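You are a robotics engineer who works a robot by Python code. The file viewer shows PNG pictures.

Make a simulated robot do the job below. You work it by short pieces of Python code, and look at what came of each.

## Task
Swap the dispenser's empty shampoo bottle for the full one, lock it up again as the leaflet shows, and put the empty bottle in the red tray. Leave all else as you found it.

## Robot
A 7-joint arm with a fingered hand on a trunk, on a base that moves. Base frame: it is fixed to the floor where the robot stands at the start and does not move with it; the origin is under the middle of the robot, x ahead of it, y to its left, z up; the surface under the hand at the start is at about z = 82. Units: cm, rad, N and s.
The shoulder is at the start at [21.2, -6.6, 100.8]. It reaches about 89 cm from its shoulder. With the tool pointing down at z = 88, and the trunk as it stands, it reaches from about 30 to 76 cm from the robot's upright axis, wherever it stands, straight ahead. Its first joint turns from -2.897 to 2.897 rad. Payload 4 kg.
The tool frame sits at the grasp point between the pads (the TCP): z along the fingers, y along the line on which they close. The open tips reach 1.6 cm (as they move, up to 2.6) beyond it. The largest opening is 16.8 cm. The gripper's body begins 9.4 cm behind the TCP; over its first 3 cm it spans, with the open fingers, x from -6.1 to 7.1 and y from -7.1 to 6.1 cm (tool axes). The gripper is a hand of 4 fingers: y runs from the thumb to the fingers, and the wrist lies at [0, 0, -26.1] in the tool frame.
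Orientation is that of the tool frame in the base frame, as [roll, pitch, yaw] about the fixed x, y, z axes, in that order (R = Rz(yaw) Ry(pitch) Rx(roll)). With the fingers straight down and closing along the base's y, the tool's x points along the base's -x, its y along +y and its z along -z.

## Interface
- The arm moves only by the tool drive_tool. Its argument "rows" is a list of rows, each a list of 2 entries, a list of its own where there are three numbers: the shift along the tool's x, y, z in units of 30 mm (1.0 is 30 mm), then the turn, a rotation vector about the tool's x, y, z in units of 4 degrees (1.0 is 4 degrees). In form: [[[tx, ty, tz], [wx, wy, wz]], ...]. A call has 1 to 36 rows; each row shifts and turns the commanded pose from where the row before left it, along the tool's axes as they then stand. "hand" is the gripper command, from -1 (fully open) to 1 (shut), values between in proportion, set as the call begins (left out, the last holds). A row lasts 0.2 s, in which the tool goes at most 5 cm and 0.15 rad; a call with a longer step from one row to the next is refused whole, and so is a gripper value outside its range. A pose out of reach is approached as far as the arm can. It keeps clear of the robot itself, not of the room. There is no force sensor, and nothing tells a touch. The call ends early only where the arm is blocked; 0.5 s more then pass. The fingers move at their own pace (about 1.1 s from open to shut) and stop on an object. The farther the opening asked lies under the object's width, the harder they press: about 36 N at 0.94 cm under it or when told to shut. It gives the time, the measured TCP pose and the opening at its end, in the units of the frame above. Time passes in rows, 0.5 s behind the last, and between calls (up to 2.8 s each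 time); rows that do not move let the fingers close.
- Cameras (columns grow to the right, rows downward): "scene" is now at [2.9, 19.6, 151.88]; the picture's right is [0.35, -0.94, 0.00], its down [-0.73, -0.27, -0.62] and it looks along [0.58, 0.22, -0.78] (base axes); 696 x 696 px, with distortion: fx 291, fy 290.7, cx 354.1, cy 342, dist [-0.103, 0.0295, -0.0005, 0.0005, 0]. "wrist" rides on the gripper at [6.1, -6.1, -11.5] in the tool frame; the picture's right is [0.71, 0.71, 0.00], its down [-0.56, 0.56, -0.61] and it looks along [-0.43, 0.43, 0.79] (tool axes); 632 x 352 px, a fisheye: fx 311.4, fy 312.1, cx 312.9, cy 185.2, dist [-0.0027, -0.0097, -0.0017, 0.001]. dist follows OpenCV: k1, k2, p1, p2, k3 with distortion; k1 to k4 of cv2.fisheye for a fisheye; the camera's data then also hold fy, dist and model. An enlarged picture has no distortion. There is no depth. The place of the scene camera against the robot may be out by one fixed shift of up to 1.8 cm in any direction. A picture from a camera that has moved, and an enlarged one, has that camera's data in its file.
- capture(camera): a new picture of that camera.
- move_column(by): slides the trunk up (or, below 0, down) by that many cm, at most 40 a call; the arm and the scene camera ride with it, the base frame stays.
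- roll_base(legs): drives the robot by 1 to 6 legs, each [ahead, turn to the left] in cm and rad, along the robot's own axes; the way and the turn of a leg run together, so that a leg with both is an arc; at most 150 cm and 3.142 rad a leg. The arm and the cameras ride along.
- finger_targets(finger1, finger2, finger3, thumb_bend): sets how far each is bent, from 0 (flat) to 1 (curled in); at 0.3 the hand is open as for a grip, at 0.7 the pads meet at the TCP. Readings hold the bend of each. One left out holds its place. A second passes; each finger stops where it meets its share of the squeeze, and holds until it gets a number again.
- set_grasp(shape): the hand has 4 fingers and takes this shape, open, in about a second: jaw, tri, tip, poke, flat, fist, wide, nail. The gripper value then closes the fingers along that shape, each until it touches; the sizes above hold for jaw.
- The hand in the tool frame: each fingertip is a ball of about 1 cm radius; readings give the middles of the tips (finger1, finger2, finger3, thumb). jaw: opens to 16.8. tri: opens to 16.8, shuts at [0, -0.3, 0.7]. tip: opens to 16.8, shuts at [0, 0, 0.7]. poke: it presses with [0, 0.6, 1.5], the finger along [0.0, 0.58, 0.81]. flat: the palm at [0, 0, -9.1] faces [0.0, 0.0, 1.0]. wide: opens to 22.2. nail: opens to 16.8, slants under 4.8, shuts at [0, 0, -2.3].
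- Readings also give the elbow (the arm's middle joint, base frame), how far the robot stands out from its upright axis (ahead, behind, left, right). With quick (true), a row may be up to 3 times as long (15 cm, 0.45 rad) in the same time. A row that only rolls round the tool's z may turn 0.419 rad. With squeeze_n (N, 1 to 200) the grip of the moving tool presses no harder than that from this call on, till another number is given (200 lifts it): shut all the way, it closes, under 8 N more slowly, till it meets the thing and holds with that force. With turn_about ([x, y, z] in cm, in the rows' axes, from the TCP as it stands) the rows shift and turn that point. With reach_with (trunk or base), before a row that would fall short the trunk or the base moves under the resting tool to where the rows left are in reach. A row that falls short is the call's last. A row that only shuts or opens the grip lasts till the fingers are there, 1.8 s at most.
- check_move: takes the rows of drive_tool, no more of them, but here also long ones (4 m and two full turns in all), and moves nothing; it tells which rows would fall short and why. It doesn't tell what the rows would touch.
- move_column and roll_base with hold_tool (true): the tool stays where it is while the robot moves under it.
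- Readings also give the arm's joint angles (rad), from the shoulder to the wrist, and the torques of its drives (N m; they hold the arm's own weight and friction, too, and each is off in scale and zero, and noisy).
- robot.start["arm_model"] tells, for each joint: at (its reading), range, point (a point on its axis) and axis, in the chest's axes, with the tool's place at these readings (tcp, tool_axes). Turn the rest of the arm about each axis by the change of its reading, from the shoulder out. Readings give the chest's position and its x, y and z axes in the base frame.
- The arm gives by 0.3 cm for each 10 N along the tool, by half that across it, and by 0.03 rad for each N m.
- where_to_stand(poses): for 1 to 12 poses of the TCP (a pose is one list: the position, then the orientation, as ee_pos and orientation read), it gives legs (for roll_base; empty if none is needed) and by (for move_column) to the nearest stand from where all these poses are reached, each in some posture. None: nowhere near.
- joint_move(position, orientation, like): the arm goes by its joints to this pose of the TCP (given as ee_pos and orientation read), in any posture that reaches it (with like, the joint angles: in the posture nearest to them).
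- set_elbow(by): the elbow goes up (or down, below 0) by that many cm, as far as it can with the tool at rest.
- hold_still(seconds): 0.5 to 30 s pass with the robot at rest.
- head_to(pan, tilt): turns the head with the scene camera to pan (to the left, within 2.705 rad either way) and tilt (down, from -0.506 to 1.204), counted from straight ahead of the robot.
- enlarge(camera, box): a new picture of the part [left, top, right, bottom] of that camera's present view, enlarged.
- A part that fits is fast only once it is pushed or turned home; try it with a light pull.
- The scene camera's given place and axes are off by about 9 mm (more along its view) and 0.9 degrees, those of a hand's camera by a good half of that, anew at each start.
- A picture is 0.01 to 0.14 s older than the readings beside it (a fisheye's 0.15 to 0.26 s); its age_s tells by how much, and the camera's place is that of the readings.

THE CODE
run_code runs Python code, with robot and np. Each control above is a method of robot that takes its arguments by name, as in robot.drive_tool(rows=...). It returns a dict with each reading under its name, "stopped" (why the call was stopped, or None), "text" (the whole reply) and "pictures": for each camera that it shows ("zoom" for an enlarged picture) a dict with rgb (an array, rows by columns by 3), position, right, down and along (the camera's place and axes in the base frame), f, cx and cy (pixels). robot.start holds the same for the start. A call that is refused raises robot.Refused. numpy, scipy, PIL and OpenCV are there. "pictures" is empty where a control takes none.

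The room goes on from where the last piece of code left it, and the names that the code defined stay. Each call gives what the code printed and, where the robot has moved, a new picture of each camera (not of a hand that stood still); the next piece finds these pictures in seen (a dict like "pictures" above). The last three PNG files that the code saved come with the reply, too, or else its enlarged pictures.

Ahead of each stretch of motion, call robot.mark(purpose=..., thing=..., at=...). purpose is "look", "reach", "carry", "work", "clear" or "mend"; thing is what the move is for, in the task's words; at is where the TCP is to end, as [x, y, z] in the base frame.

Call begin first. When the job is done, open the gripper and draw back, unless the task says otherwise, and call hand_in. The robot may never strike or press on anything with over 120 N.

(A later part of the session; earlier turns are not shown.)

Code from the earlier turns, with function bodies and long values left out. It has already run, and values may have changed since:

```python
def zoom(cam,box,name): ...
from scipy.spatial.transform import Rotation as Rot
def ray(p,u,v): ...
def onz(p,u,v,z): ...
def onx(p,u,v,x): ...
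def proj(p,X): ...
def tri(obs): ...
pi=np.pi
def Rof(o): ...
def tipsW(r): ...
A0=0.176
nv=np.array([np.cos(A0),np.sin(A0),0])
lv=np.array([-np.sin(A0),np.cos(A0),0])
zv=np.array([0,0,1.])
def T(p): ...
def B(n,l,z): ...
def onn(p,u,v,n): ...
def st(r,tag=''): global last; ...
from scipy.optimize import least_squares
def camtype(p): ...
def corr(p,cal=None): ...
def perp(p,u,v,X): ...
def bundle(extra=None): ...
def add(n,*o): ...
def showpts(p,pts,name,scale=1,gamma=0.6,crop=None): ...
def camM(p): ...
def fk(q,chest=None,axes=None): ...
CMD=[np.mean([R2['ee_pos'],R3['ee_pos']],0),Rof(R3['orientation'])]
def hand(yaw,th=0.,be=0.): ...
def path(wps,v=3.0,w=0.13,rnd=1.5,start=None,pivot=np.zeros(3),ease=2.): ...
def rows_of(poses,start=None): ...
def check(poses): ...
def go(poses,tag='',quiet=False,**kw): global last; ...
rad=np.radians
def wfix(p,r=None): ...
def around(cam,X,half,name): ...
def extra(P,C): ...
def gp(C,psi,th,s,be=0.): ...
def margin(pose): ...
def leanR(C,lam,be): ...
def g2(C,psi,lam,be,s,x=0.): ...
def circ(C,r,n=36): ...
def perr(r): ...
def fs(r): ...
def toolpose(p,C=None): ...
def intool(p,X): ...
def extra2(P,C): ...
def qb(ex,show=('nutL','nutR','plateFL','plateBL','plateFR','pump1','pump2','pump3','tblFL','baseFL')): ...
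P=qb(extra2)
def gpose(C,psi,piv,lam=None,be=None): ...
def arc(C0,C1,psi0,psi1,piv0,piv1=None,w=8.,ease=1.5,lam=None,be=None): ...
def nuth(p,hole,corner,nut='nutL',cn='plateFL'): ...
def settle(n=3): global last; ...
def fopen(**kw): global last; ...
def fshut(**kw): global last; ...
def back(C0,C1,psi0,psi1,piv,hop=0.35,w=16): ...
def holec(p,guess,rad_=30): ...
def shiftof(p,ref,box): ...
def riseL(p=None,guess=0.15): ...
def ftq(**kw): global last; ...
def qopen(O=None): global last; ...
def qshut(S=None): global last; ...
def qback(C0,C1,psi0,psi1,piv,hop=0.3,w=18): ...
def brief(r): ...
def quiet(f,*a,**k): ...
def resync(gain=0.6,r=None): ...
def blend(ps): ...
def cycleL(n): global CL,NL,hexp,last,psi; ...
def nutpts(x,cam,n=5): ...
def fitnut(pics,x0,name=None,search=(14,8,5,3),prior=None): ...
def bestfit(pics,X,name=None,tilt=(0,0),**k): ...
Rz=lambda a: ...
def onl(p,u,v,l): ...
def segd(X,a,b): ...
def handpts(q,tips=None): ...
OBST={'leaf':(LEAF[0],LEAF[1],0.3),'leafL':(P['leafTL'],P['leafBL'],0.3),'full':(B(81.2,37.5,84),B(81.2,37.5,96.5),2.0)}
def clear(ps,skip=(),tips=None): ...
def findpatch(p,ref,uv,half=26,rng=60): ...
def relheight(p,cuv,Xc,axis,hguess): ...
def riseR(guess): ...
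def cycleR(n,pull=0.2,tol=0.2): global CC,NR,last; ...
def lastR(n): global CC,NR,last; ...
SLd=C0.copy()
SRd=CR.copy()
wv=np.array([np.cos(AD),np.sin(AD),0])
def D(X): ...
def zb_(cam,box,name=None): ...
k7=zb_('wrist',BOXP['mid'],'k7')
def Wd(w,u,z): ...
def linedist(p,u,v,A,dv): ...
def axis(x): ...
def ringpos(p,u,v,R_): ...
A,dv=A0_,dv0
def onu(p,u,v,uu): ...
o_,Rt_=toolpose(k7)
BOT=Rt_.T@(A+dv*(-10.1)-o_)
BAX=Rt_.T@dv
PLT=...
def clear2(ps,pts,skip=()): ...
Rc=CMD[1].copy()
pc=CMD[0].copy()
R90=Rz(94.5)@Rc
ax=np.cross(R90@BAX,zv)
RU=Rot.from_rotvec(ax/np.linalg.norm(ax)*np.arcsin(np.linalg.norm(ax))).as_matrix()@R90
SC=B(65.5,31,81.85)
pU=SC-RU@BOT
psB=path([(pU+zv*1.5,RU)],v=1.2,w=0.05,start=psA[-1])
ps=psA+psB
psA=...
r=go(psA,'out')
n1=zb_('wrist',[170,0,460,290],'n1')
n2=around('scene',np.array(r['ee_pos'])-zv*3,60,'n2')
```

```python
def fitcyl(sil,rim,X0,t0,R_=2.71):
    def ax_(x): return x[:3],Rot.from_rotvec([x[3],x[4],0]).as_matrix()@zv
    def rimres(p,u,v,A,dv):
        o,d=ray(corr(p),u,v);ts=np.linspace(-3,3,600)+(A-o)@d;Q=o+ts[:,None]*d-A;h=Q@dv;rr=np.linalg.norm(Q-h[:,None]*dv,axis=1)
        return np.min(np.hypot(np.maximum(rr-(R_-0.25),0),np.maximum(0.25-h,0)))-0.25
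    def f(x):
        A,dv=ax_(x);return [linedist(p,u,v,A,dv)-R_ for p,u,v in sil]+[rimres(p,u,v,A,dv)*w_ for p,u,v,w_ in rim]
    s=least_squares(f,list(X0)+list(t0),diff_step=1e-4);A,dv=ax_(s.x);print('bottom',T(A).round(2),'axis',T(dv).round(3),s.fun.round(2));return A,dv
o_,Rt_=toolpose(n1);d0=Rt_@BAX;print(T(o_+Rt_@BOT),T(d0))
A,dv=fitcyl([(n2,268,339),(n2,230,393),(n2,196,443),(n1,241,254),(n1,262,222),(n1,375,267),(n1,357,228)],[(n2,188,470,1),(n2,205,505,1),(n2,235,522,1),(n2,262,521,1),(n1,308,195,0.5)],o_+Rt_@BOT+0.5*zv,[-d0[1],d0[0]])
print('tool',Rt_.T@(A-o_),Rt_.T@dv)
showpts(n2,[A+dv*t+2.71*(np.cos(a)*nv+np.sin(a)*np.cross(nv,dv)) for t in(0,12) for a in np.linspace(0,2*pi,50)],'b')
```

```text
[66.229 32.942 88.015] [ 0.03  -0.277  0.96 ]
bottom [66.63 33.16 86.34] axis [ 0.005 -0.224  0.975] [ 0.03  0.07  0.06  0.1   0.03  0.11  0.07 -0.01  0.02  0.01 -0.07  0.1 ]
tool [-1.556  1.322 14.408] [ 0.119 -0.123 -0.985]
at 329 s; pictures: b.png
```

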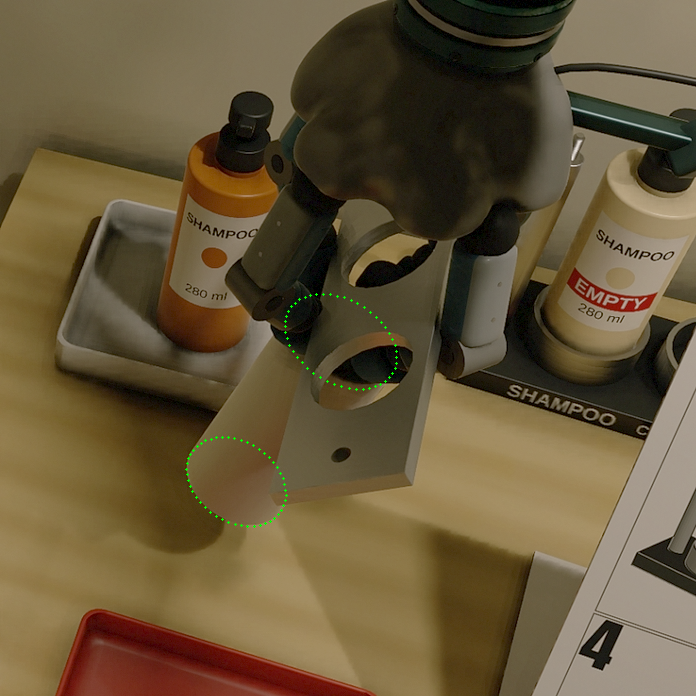

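```python
BOT=Rt_.T@(A-o_);BAX=Rt_.T@dv
resync(0.5)
Rc=CMD[1].copy()
def upright(Rm,axis_t):
    a=np.cross(Rm@axis_t,zv);return Rot.from_rotvec(a/np.linalg.norm(a)*np.arcsin(np.linalg.norm(a))).as_matrix()@Rm
RU=upright(Rc,BAX);SC=B(65.5,32,81.85)
ps=path([(SC+0.6*zv,RU)],pivot=BOT,v=0.9,w=0.045)
check(ps);clear(ps,skip=('p2',));clear2(ps,[(X,0.1) for X in PLT],skip=('p2',))
robot.mark(purpose='mend',thing='conditioner bottle',at=[round(float(x),1) for x in ps[-1][0]])
r=go(ps,'right')
n3=zb_('wrist',[170,0,460,290],'n3')
n4=around('scene',SC+zv*8,50,'n4')
```

```text
8 every row is in reach
fingertips at the last pose, as now bent (base frame): [[57.4, 41.8, 97.1], [57.2, 44.4, 96.7], [59.5, 44.9, 96.7], [60.7, 42.0, 97.0]]
{'leaf': (1.5, 0), 'leafL': (1.5, 0), 'full': (7.2, 7), 'p1': (15.6, 0), 'p3': (24.5, 0), 'post1': (15.4, 0), 'post2': (28.8, 0), 'b1': (16.5, 0), 'b3': (25.3, 0), 'fullbody': (8.4, 7), 'leafback': (1.5, 0), 'wall': 20.4}
{'leaf': (9.5, 0), 'leafL': (8.7, 0), 'full': (2.4, 7), 'p1': (11.4, 0), 'p3': (24.1, 0), 'post1': (10.4, 0), 'post2': (29.5, 0), 'b1': (13.2, 0), 'b3': (24.5, 0), 'fullbody': (4.3, 7), 'leafback': (8.9, 0), 'wall': 13.8}
right t 330.8 stop None T [65.23 32.53 96.85] err [-0.06  0.06 -0.14] rot [-0.   0.1 -0.2] q [0.187, -0.904, 0.483, 1.553, 0.365, 1.196, -1.969] tq [0.67, -0.07, -11.22, -6.11, 0.72, 0.14, -0.02] tips [[2.19, 0.02, 0.12], [-0.02, 1.74, -0.06], [-1.86, -0.09, 0.01], [0.11, -2.48, 0.22]] chest z 110.56
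n4 [378, 294, 478, 394] predicted at [345.6 351.5] f 1974.4
at 331 s; pictures: scene, wrist, n3.png, n4.png
```

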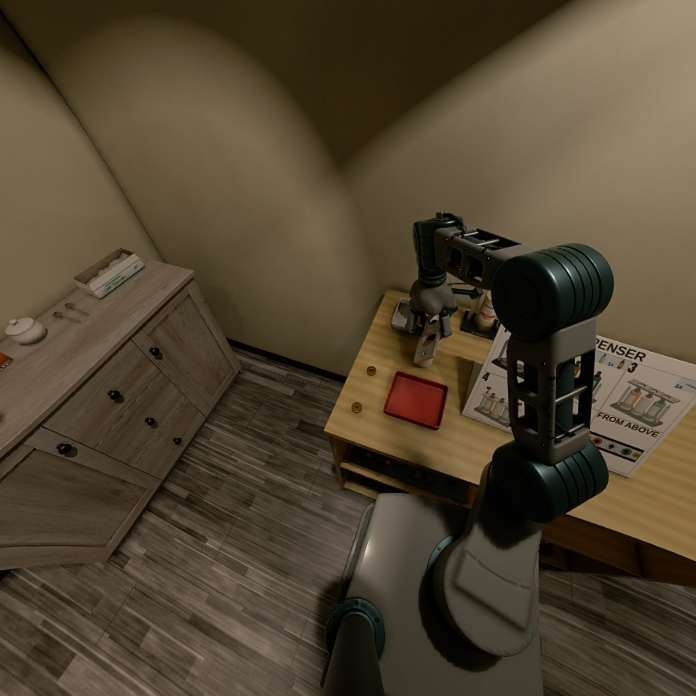

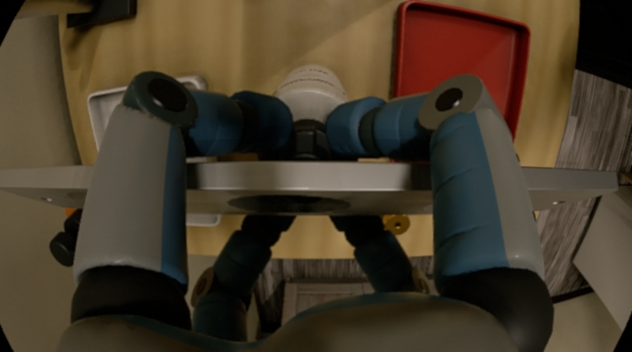

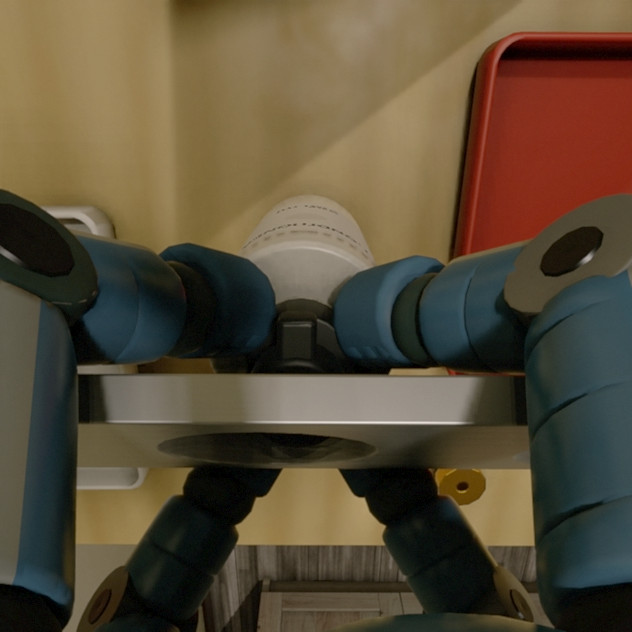

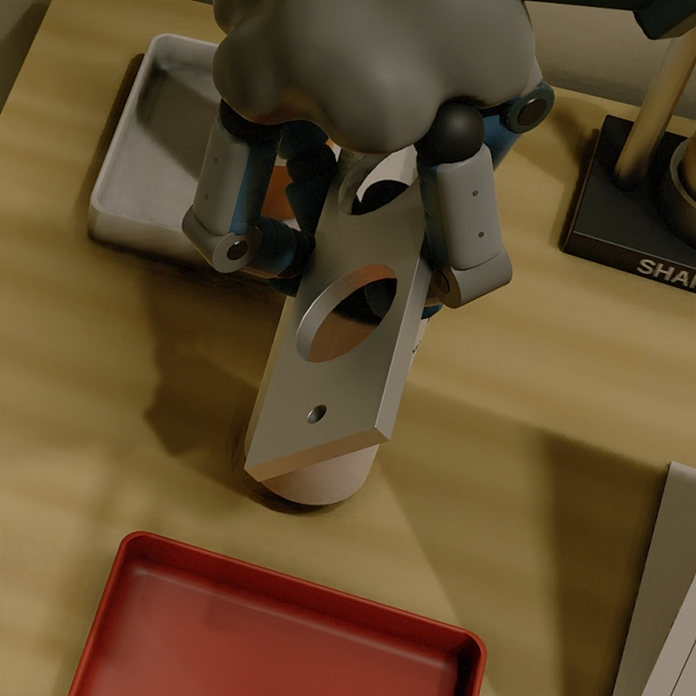

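```python
resync(0.5)
robot.mark(purpose='mend',thing='conditioner bottle',at=[round(float(x),1) for x in CMD[0]-0.9*zv])
r=go(path([(CMD[0]-0.9*zv,CMD[1])],v=0.35,ease=1),'touch')
n5=zb_('wrist',[170,0,460,290],'n5')
n6=around('scene',SC+zv*8,50,'n6')
```

```text
touch t 332.1 stop None T [65.33 32.65 95.99] err [ 0.06  0.15 -0.03] rot [-0.1  0.  -0.1] q [0.19, -0.906, 0.499, 1.564, 0.342, 1.171, -1.948] tq [0.23, 0.53, -10.8, -6.65, 0.71, 0.29, -0.04] tips [[2.19, 0.02, 0.12], [0.04, 1.76, -0.07], [-1.86, -0.09, 0.01], [0.11, -2.48, 0.22]] chest z 110.56
n6 [378, 294, 478, 394] predicted at [345.2 351.2] f 1974.4
at 332 s; pictures: scene, wrist, n5.png, n6.png
```

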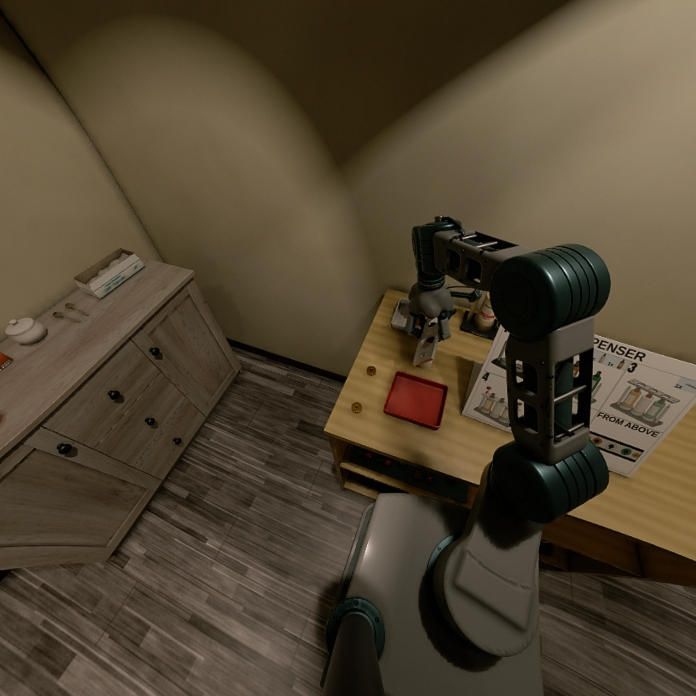

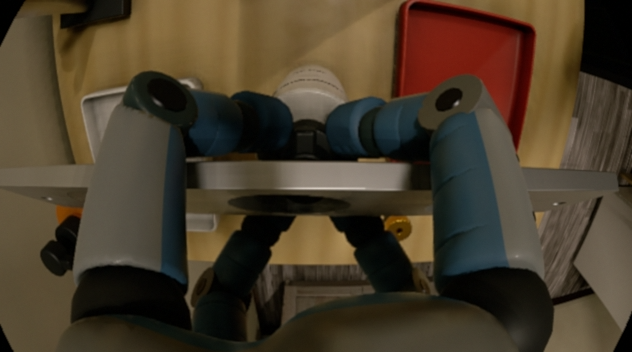

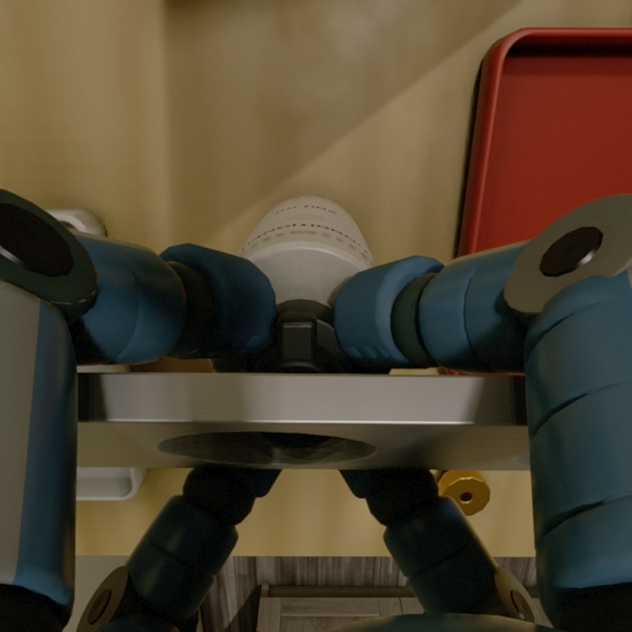

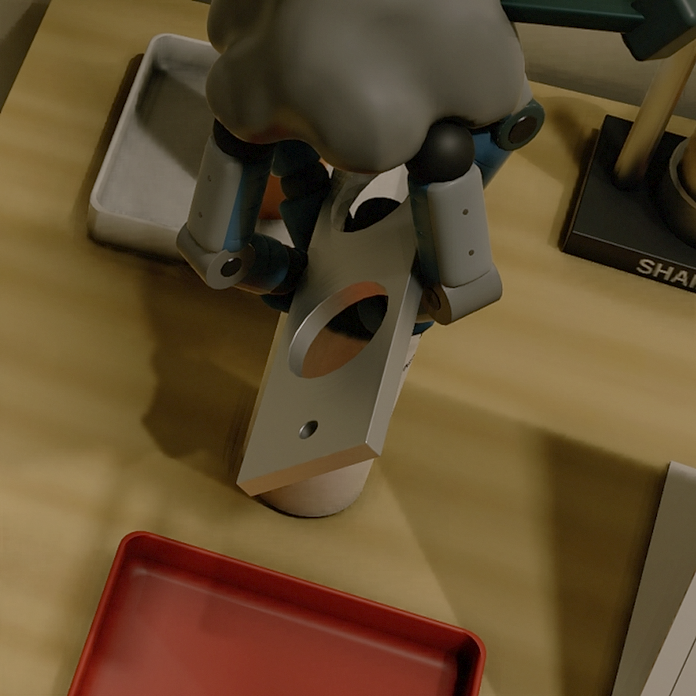

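```python
r=go(path([(CMD[0]-0.35*zv,CMD[1])],v=0.35,ease=1),'touch')
n7=zb_('wrist',[170,0,460,290],'n7')
n8=around('scene',SC+zv*8,50,'n8')
print(shiftof(n8,n6,(275,490,365,530)),shiftof(n8,n6,(290,410,330,450)),shiftof(n8,n6,(100,520,160,580)))
```

```text
touch t 333.0 stop None T [65.23 32.62 95.95] err [-0.03  0.12  0.28] rot [ 0.1  0.  -0.1] q [0.192, -0.908, 0.499, 1.567, 0.342, 1.164, -1.944] tq [0.45, 0.21, -9.46, -4.8, 0.67, 0.5, -0.02] tips [[2.19, 0.02, 0.12], [0.04, 1.76, -0.07], [-1.86, -0.09, 0.01], [0.11, -2.48, 0.22]] chest z 110.57
n8 [378, 294, 478, 394] predicted at [345.3 351.4] f 1974.4
(array([ 0.075, -1.01 ], dtype=float32), 0.9916515946388245) (array([-0.644,  3.897], dtype=float32), 0.9907639622688293) (array([ 0.02 , -0.021], dtype=float32), 0.999350905418396)
at 333 s; pictures: scene, wrist, n7.png, n8.png
```

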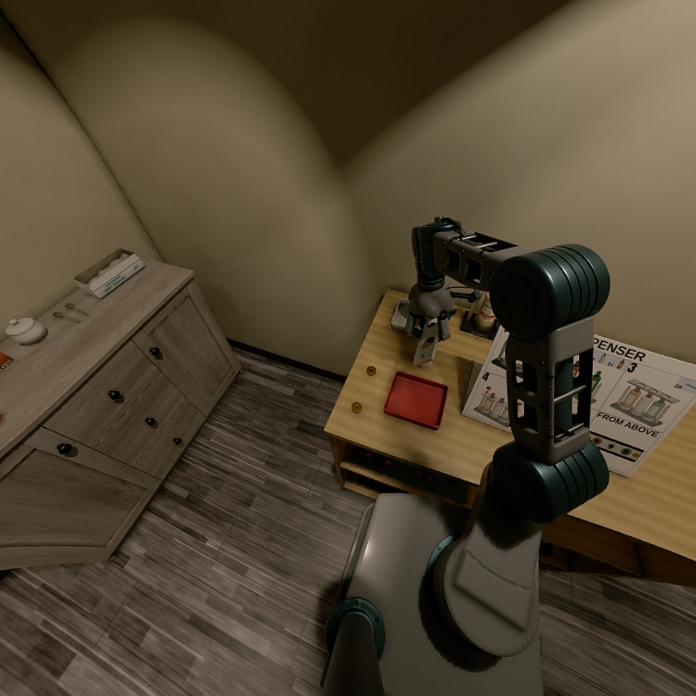

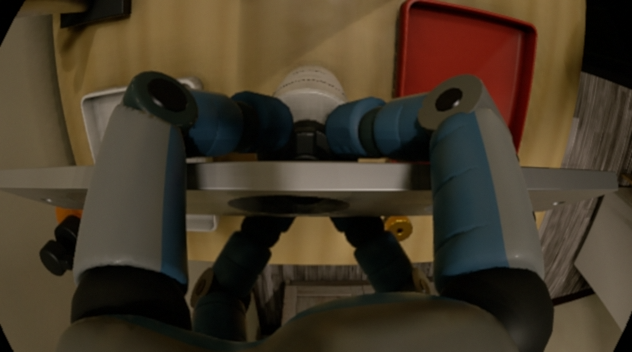

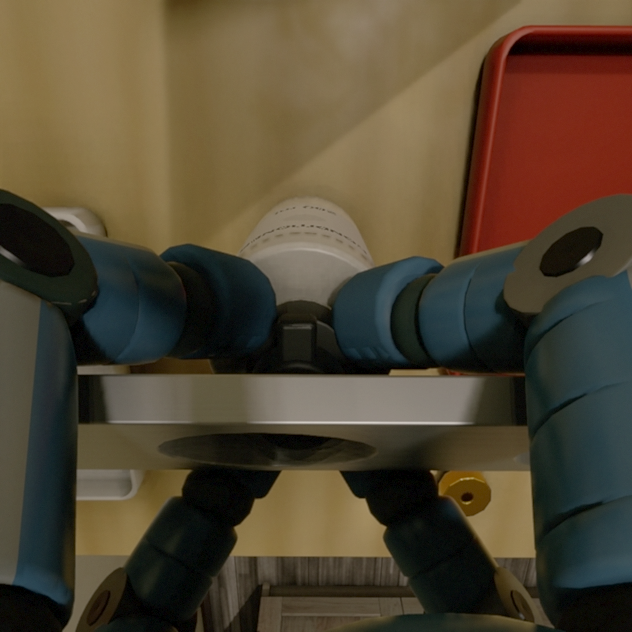

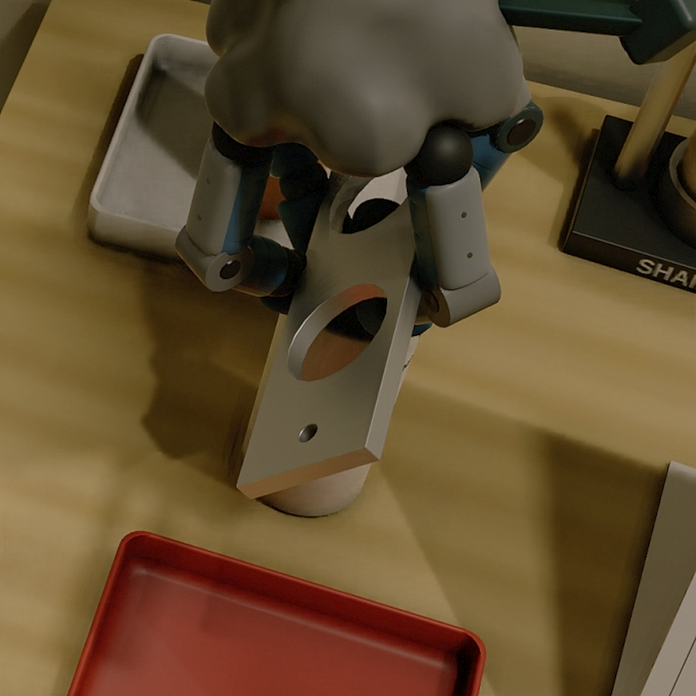

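```python
robot.mark(purpose='mend',thing='conditioner bottle',at=[round(float(x),1) for x in CMD[0]+0.2*zv])
r=go(path([(CMD[0]+0.2*zv+0.1*lv,CMD[1])],v=0.35,ease=1),'ease')
last=robot.finger_targets(finger1=0.585,thumb_bend=0.565);fs(last)
last=robot.hold_still(seconds=0.8);fs(last)
n9=zb_('wrist',[170,0,460,290],'n9')
n10=around('scene',SC+zv*8,50,'n10')
```

```text
ease t 333.9 stop None T [65.21 32.68 95.98] err [-0.06  0.08  0.11] rot [-0.1  0.   0.1] q [0.188, -0.906, 0.499, 1.566, 0.344, 1.169, -1.946] tq [0.77, 0.22, -11.16, -6.08, 0.53, 0.18, 0.06] tips [[2.19, 0.02, 0.12], [0.04, 1.76, -0.07], [-1.86, -0.09, 0.01], [0.11, -2.48, 0.22]] chest z 110.55
335.0 [0.61, 0.7, 0.69, 0.55] [[3.22, 0.02, -0.1], [0.05, 1.46, -0.19], [-1.53, -0.04, -0.02], [0.02, -3.49, 0.29]] (array([0.08, 0.1 , 0.15]), array([-0. ,  0.1,  0. ])) [0.32, 0.09, -9.83, -5.35, 0.7, 0.3, -0.01]
335.8 [0.61, 0.7, 0.69, 0.55] [[3.3, 0.04, -0.23], [0.05, 1.46, -0.19], [-1.53, -0.04, -0.02], [0.02, -3.49, 0.29]] (array([0.08, 0.08, 0.15]), array([-0. ,  0.1,  0. ])) [0.38, 0.14, -10.2, -5.25, 0.63, 0.27, 0.02]
n10 [378, 294, 478, 394] predicted at [345.3 351.2] f 1974.4
at 336 s; pictures: scene, wrist, n9.png, n10.png
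```

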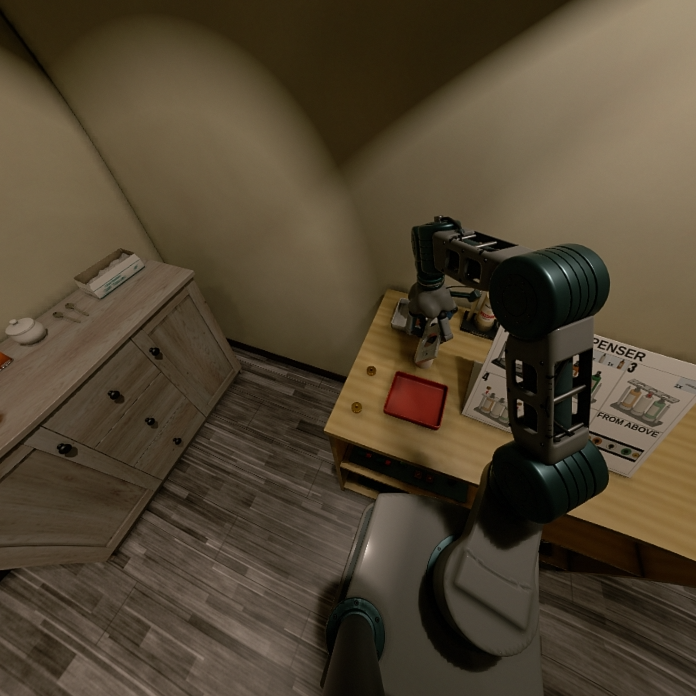

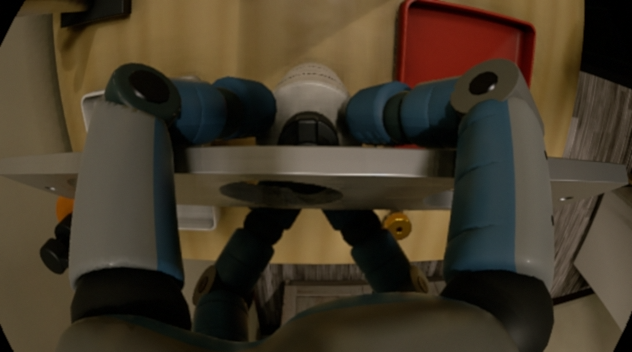

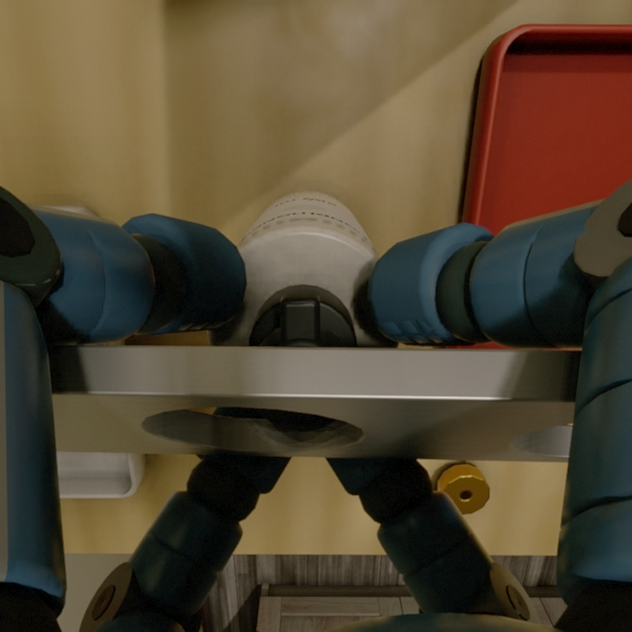

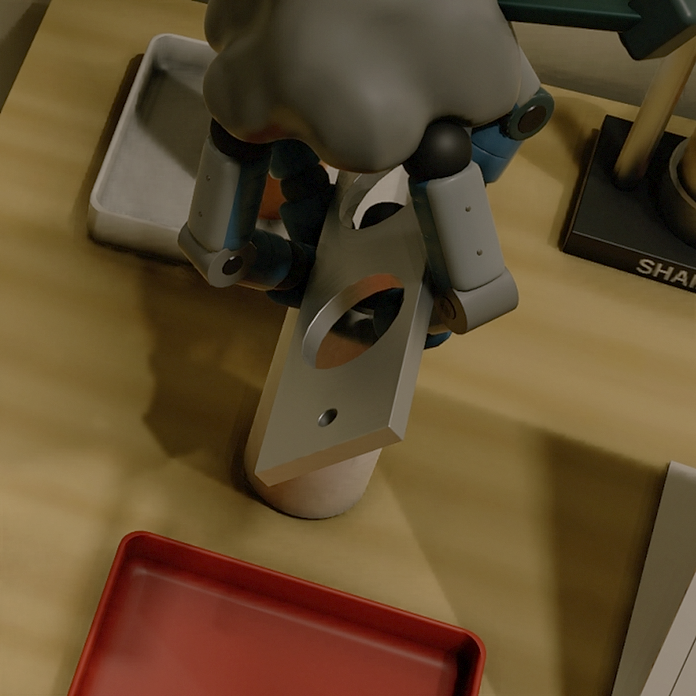

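```python
p0=CMD[0].copy();Rc=CMD[1].copy()
ps=path([(p0+1.3*lv+0.35*zv,Rc,0.35),(p0+1.6*lv+2.2*zv,Rc,0.5)],rnd=1)
robot.mark(purpose='mend',thing='conditioner bottle',at=[round(float(x),1) for x in ps[-1][0]])
r=go(ps,'off')
n11=zb_('wrist',[170,0,460,290],'n11')
n12=around('scene',SC+zv*8,50,'n12')
```

```text
off t 338.2 stop None T [65.41 34.27 97.99] err [ 0.15  0.07 -0.08] rot [-0.   0.1  0. ] q [0.136, -0.876, 0.494, 1.499, 0.405, 1.239, -1.991] tq [-0.02, 0.42, -9.91, -5.69, 0.62, 0.31, -0.04] tips [[3.35, 0.05, -0.09], [0.05, 1.46, -0.19], [-1.53, -0.04, -0.02], [0.02, -3.49, 0.29]] chest z 110.56
n12 [378, 294, 478, 394] predicted at [345.  351.1] f 1974.4
at 338 s; pictures: scene, wrist, n11.png, n12.png
```

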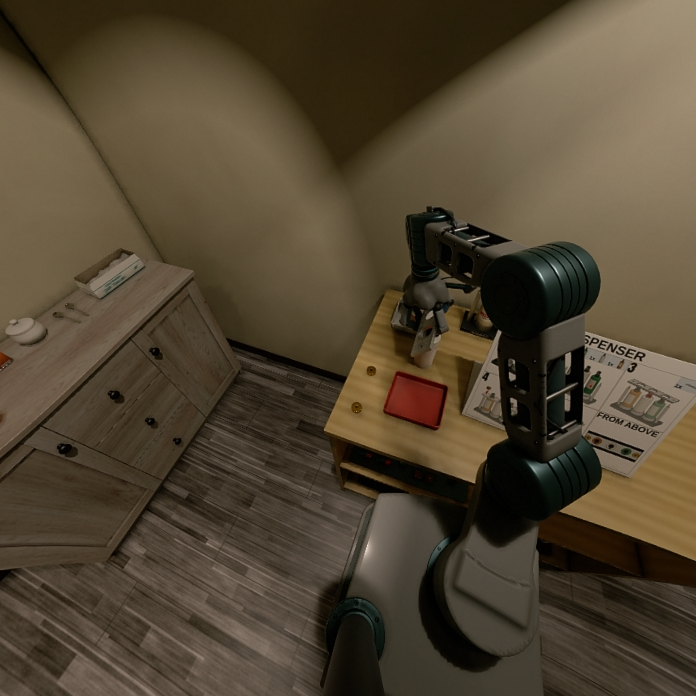

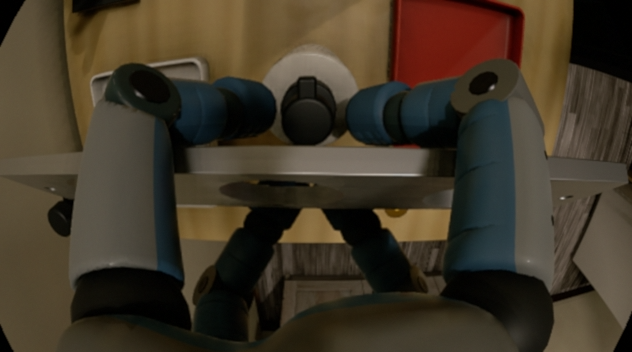

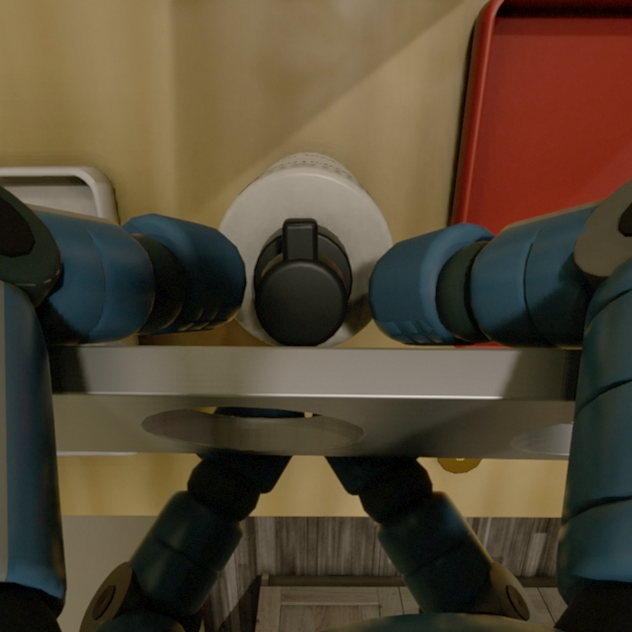

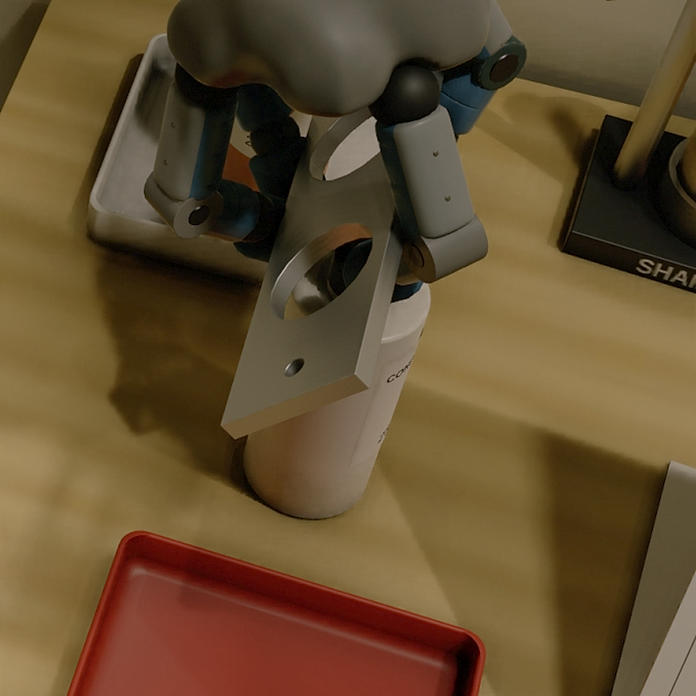

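```python
o1=around('scene',B(52,30,83),62,'o1')
o2=zb_('wrist',[380,0,560,150],'o2')
o3=zb_('wrist',[520,120,632,230],'o3')
```

```text
o1 [358, 337, 482, 461] predicted at [342.6 340.8] f 1573.7
at 338 s; pictures: o1.png, o2.png, o3.png
```

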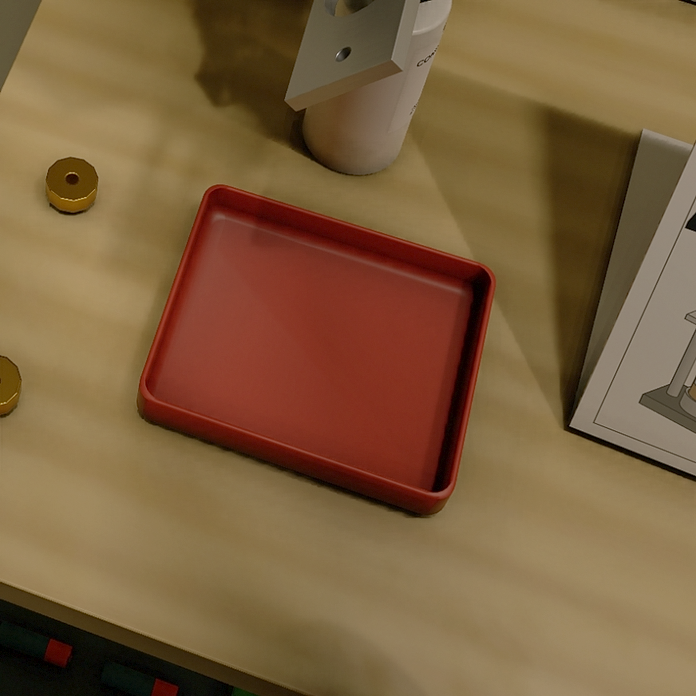

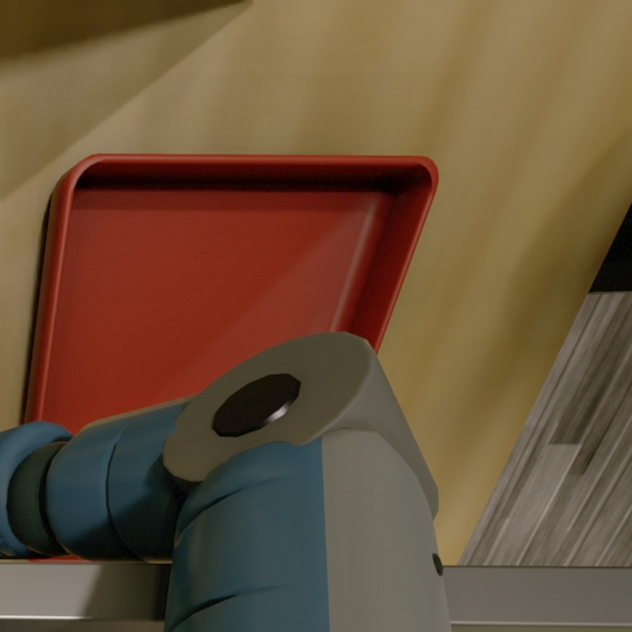

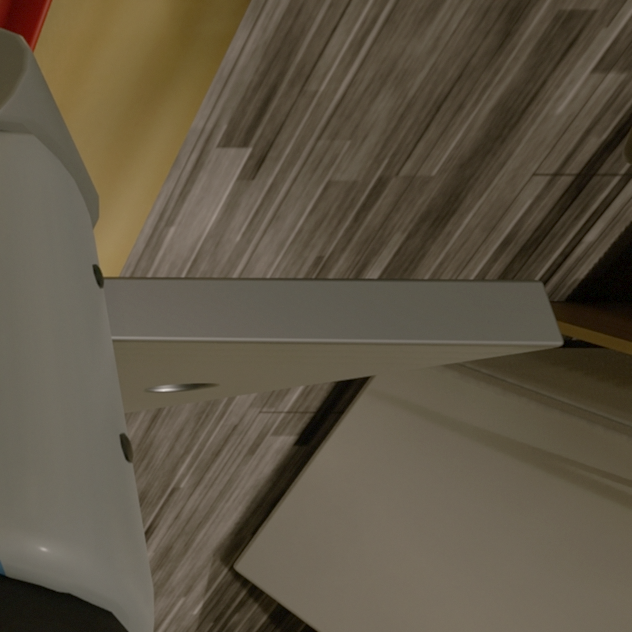

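```python
q=corr(o1)
b=T(onz(q,283,470,81.85));print('front base',b,'rim',onn(q,290,447,b[0]))
for nme,o in dict(FR=[(o1,450,497),(o2,433,161)],BR=[(o1,492,270),(o2,79,163)],plFT=[(o3,563,344),(n12,356,374)],plFB=[(o3,542,281),(n12,368,388)],plhole=[(o3,180,388),(n12,294,367)]).items():
    X,e=tri([(corr(p),u,v) for p,u,v in o]);print(nme,T(X).round(2),e,intool(o3,X).round(2))
X=tri([(corr(o3),563,344),(corr(n12),356,374)])[0]
print('back top/bot',onn(corr(n12),221,425,T(X)[0]),onn(corr(n12),234,439,T(X)[0]))
for zz in (83.5,83.8): print(zz,[T(onz(q,u,v,zz)).round(1) for u,v in [(290,447),(174,290),(350,223),(474,385),(145,375),(207,195)]])
print('leaf corner',T(onz(q,569,426,81.95)),'nutL',T(onz(q,72,178,83.45)),'bottle foot',T(onz(q,352,175,81.9)))
print(T(CMD[0]),T(CMD[1][:,0]),T(CMD[1][:,1]),T(CMD[1][:,2]))
```

```text
front base [45.01 31.15 81.85] rim [45.01  31.204 84.423]
FR [45.56 23.53 83.67] [0.24, 0.24] [19.82  8.38 15.86]
BR [58.02 23.6  83.83] [0.25, 0.25] [10.96 -0.39 15.72]
plFT [ 52.84  31.75 103.8 ] [0.16, 0.16] [11.35  6.47 -5.37]
plFB [ 52.83  31.21 103.3 ] [0.21, 0.21] [11.67  6.17 -4.78]
plhole [ 54.26  33.65 101.58] [0.14, 0.14] [ 8.75  7.07 -3.5 ]
back top/bot [52.842 35.562 99.397] [52.842 35.032 98.844]
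83.5 [array([45.5, 31.2, 83.5]), array([51.6, 38.5, 83.5]), array([58.5, 31.1, 83.5]), array([51.6, 23.6, 83.5]), array([46.6, 38.6, 83.5]), array([57.6, 38.5, 83.5])]
83.8 [array([45.3, 31.2, 83.8]), array([51.4, 38.5, 83.8]), array([58.3, 31.1, 83.8]), array([51.4, 23.7, 83.8]), array([46.5, 38.5, 83.8]), array([57.4, 38.4, 83.8])]
leaf corner [51.885 18.766 81.95 ] nutL [56.188 45.412 83.45 ] bottle foot [62.557 31.561 81.9  ]
[65.264 34.199 98.071] [-0.708 -0.696  0.12 ] [-0.707  0.697 -0.123] [ 0.002 -0.172 -0.985]
at 338 s; pictures: none, as the robot has not moved
```

```python
resync(0.5)
Rc=CMD[1].copy();p0=CMD[0].copy()
PLT=[np.array([11.35,6.47,-5.37])+a*np.array([-.707,-.707,0])+b*np.array([-.707*.79,.707*.79,.61])+c*np.array([.43,-.43,.79]) for a in np.linspace(0,26.7,12) for b in(0,5.6) for c in (0,.75)]
OBST['cond']=(B(65.3,31.7,84),B(65.3,31.7,92),2.72);OBST['condp']=(B(65.3,31.7,92),B(65.3,31.7,96.6),1.5)
Rm1=Rz(-90)@Rc;RF=hand(A0+rad(45))
ps=path([(p0+3.8*zv+0.3*lv,Rc,1.0),(B(57,35.5,101.5),Rz(-35)@Rc),(B(53.2,34.6,97),Rm1),(B(53.9,33.9,86.8),Rm1@Rot.from_rotvec(0.6*Rot.from_matrix(Rm1.T@RF).as_rotvec()).as_matrix(),1.5)],v=2,w=0.1,rnd=2,ease=3)
check(ps)
sk=('p1','p2','p3','post1','post2','b1','b3')
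clear(ps,skip=sk);clear2(ps,[(X,0.05) for X in PLT],skip=sk)
print([T(ps[-1][0]+ps[-1][1]@PLT[i]).round(1) for i in (0,3,44,47)])
```

```text
30 every row is in reach
fingertips at the last pose, as now bent (base frame): [[44.3, 44.7, 87.1], [47.9, 44.0, 87.0], [48.4, 41.9, 86.8], [45.0, 40.0, 86.7]]
{'leaf': (6.6, 0), 'leafL': (6.6, 0), 'full': (7.9, 0), 'fullbody': (9.5, 0), 'leafback': (6.6, 0), 'cond': (2.1, 27), 'condp': (-0.1, 0), 'wall': 21.6}
{'leaf': (6.2, 13), 'leafL': (1.1, 29), 'full': (2.2, 0), 'fullbody': (5.3, 0), 'leafback': (6.0, 12), 'cond': (5.4, 0), 'condp': (2.8, 0), 'wall': 14.9}
[array([50.8, 46.5, 92.4]), array([54.5, 46.5, 88.1]), array([50.8, 19.8, 92.4]), array([54.5, 19.8, 88.1])]
at 338 s; pictures: scene, wrist
```

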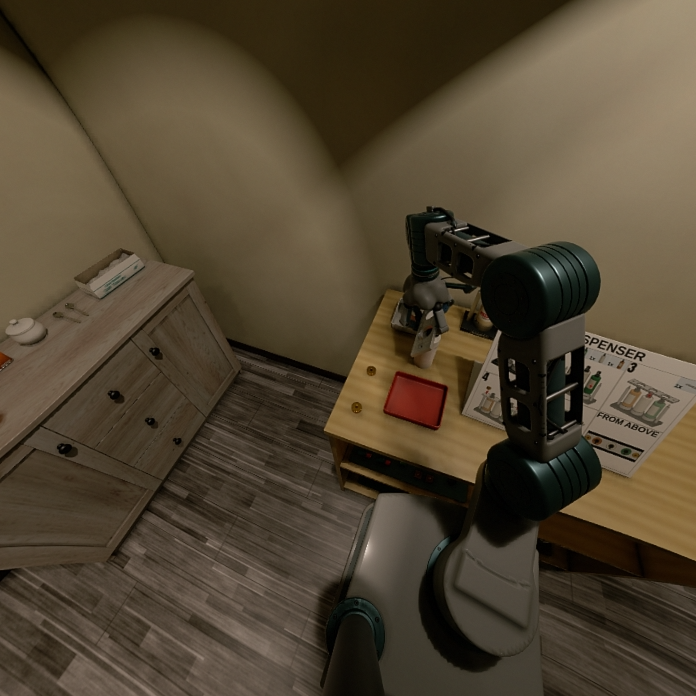

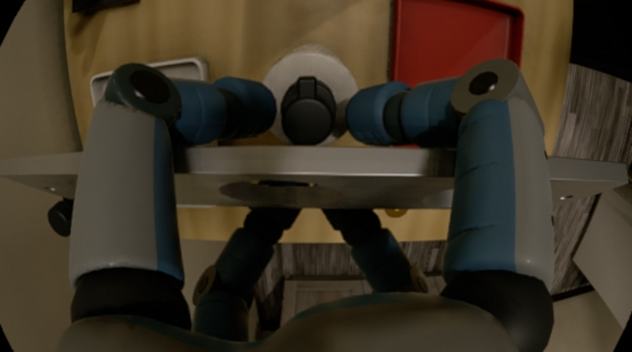

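```python
robot.mark(purpose='carry',thing='top plate of the dispenser',at=[round(float(x),1) for x in ps[-1][0]])
r=go(ps,'toTray')
p1=around('scene',B(52,32,86),75,'p1')
p2=zb_('wrist',[60,0,570,300],'p2')
```

```text
toTray t 344.7 stop None T [53.86 33.9  86.8 ] err [-0.04  0.    0.  ] rot [ 0.4 -0.  -0. ] q [0.237, -0.993, 0.394, 2.098, -0.066, 0.695, 0.012] tq [0.69, -0.1, -8.5, -4.01, -0.07, 0.3, 0.01] tips [[3.35, 0.05, -0.09], [0.05, 1.46, -0.19], [-1.53, -0.04, -0.02], [0.02, -3.49, 0.29]] chest z 110.72
p1 [340, 316, 490, 466] predicted at [339.5 343.6] f 1299.9
at 345 s; pictures: scene, wrist, p1.png, p2.png
```

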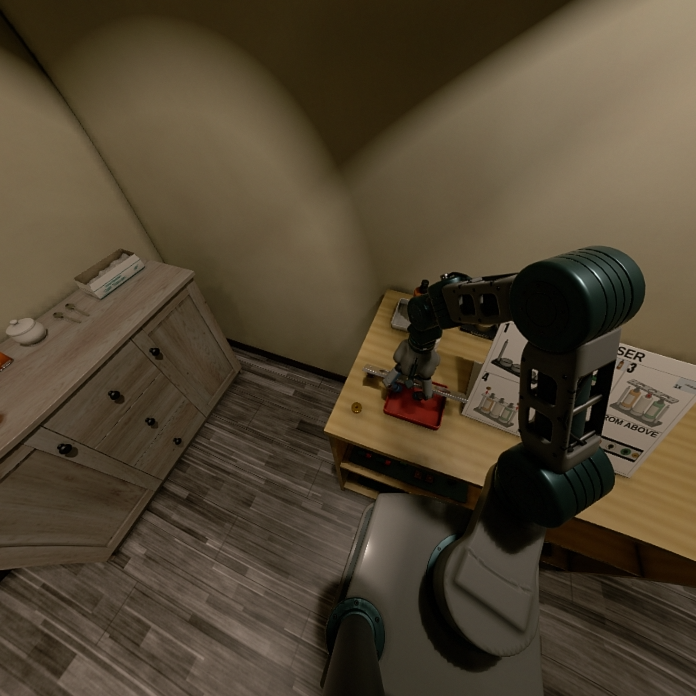

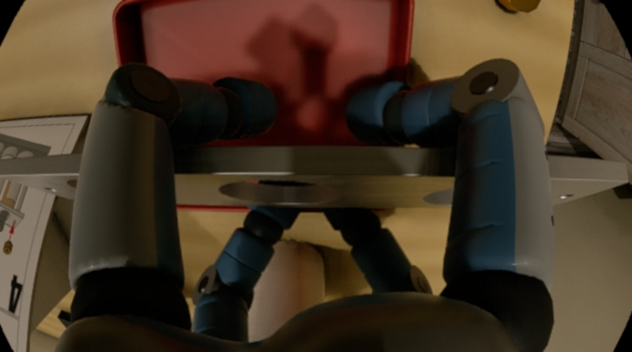

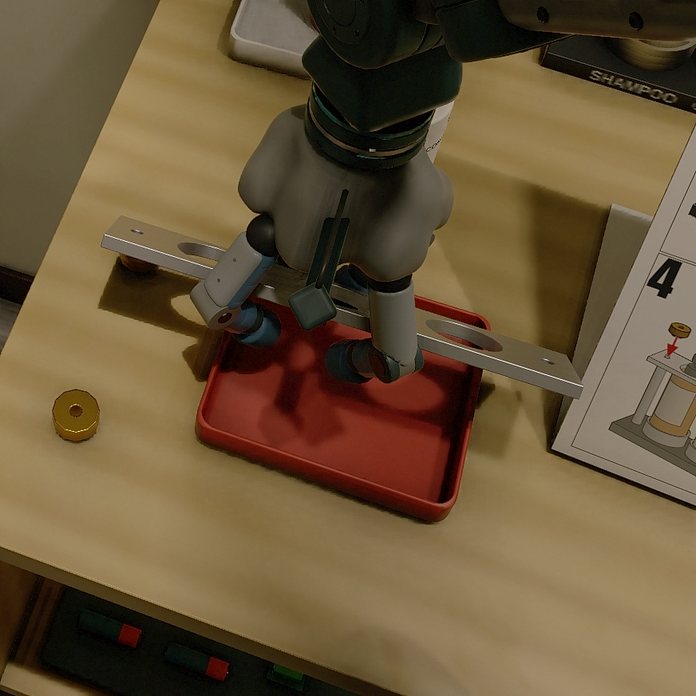

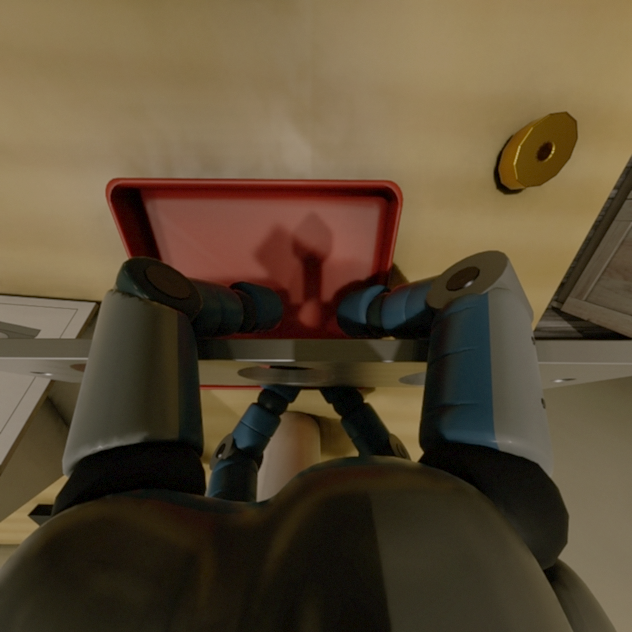

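```python
resync(0.5)
ps=path([(B(53.9,33.9,83.95),RF)],v=0.8,w=0.03)
robot.mark(purpose='carry',thing='top plate of the dispenser',at=[round(float(x),1) for x in ps[-1][0]])
r=go(ps,'in')
last=robot.finger_targets(finger2=0.63,finger3=0.63);fs(last)
last=robot.hold_still(seconds=0.6);fs(last)
p3=around('scene',B(52,32,86),75,'p3')
p4=zb_('wrist',[60,0,570,300],'p4')
```

```text
in t 346.2 stop None T [53.87 33.86 83.93] err [-0.03 -0.04 -0.02] rot [0.  0.2 0. ] q [0.229, -1.037, 0.445, 2.157, -0.003, 0.545, 0.024] tq [0.13, -0.16, -8.15, -3.72, 0.07, 0.01, 0.1] tips [[3.35, 0.05, -0.09], [0.05, 1.46, -0.19], [-1.53, -0.04, -0.02], [0.02, -3.49, 0.29]] chest z 110.72
347.4 [0.57, 0.62, 0.63, 0.56] [[3.81, -0.08, 0.44], [-0.01, 2.95, 0.22], [-2.74, 0.0, 0.23], [0.05, -3.46, 0.43]] (array([-0.02, -0.02,  0.02]), array([ 0. ,  0.2, -0. ])) [0.55, 0.02, -7.97, -3.4, -0.26, 0.07, -0.02]
348.0 [0.59, 0.64, 0.65, 0.56] [[3.45, -0.02, 0.04], [0.08, 2.59, 0.06], [-2.32, 0.05, 0.12], [0.05, -3.46, 0.43]] (array([-0.03, -0.02, -0.02]), array([-0.1,  0.1, -0. ])) [0.23, 0.17, -8.28, -3.99, -0.05, 0.11, 0.0]
p3 [340, 316, 490, 466] predicted at [339.5 343.6] f 1299.9
at 348 s; pictures: scene, wrist, p3.png, p4.png
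```

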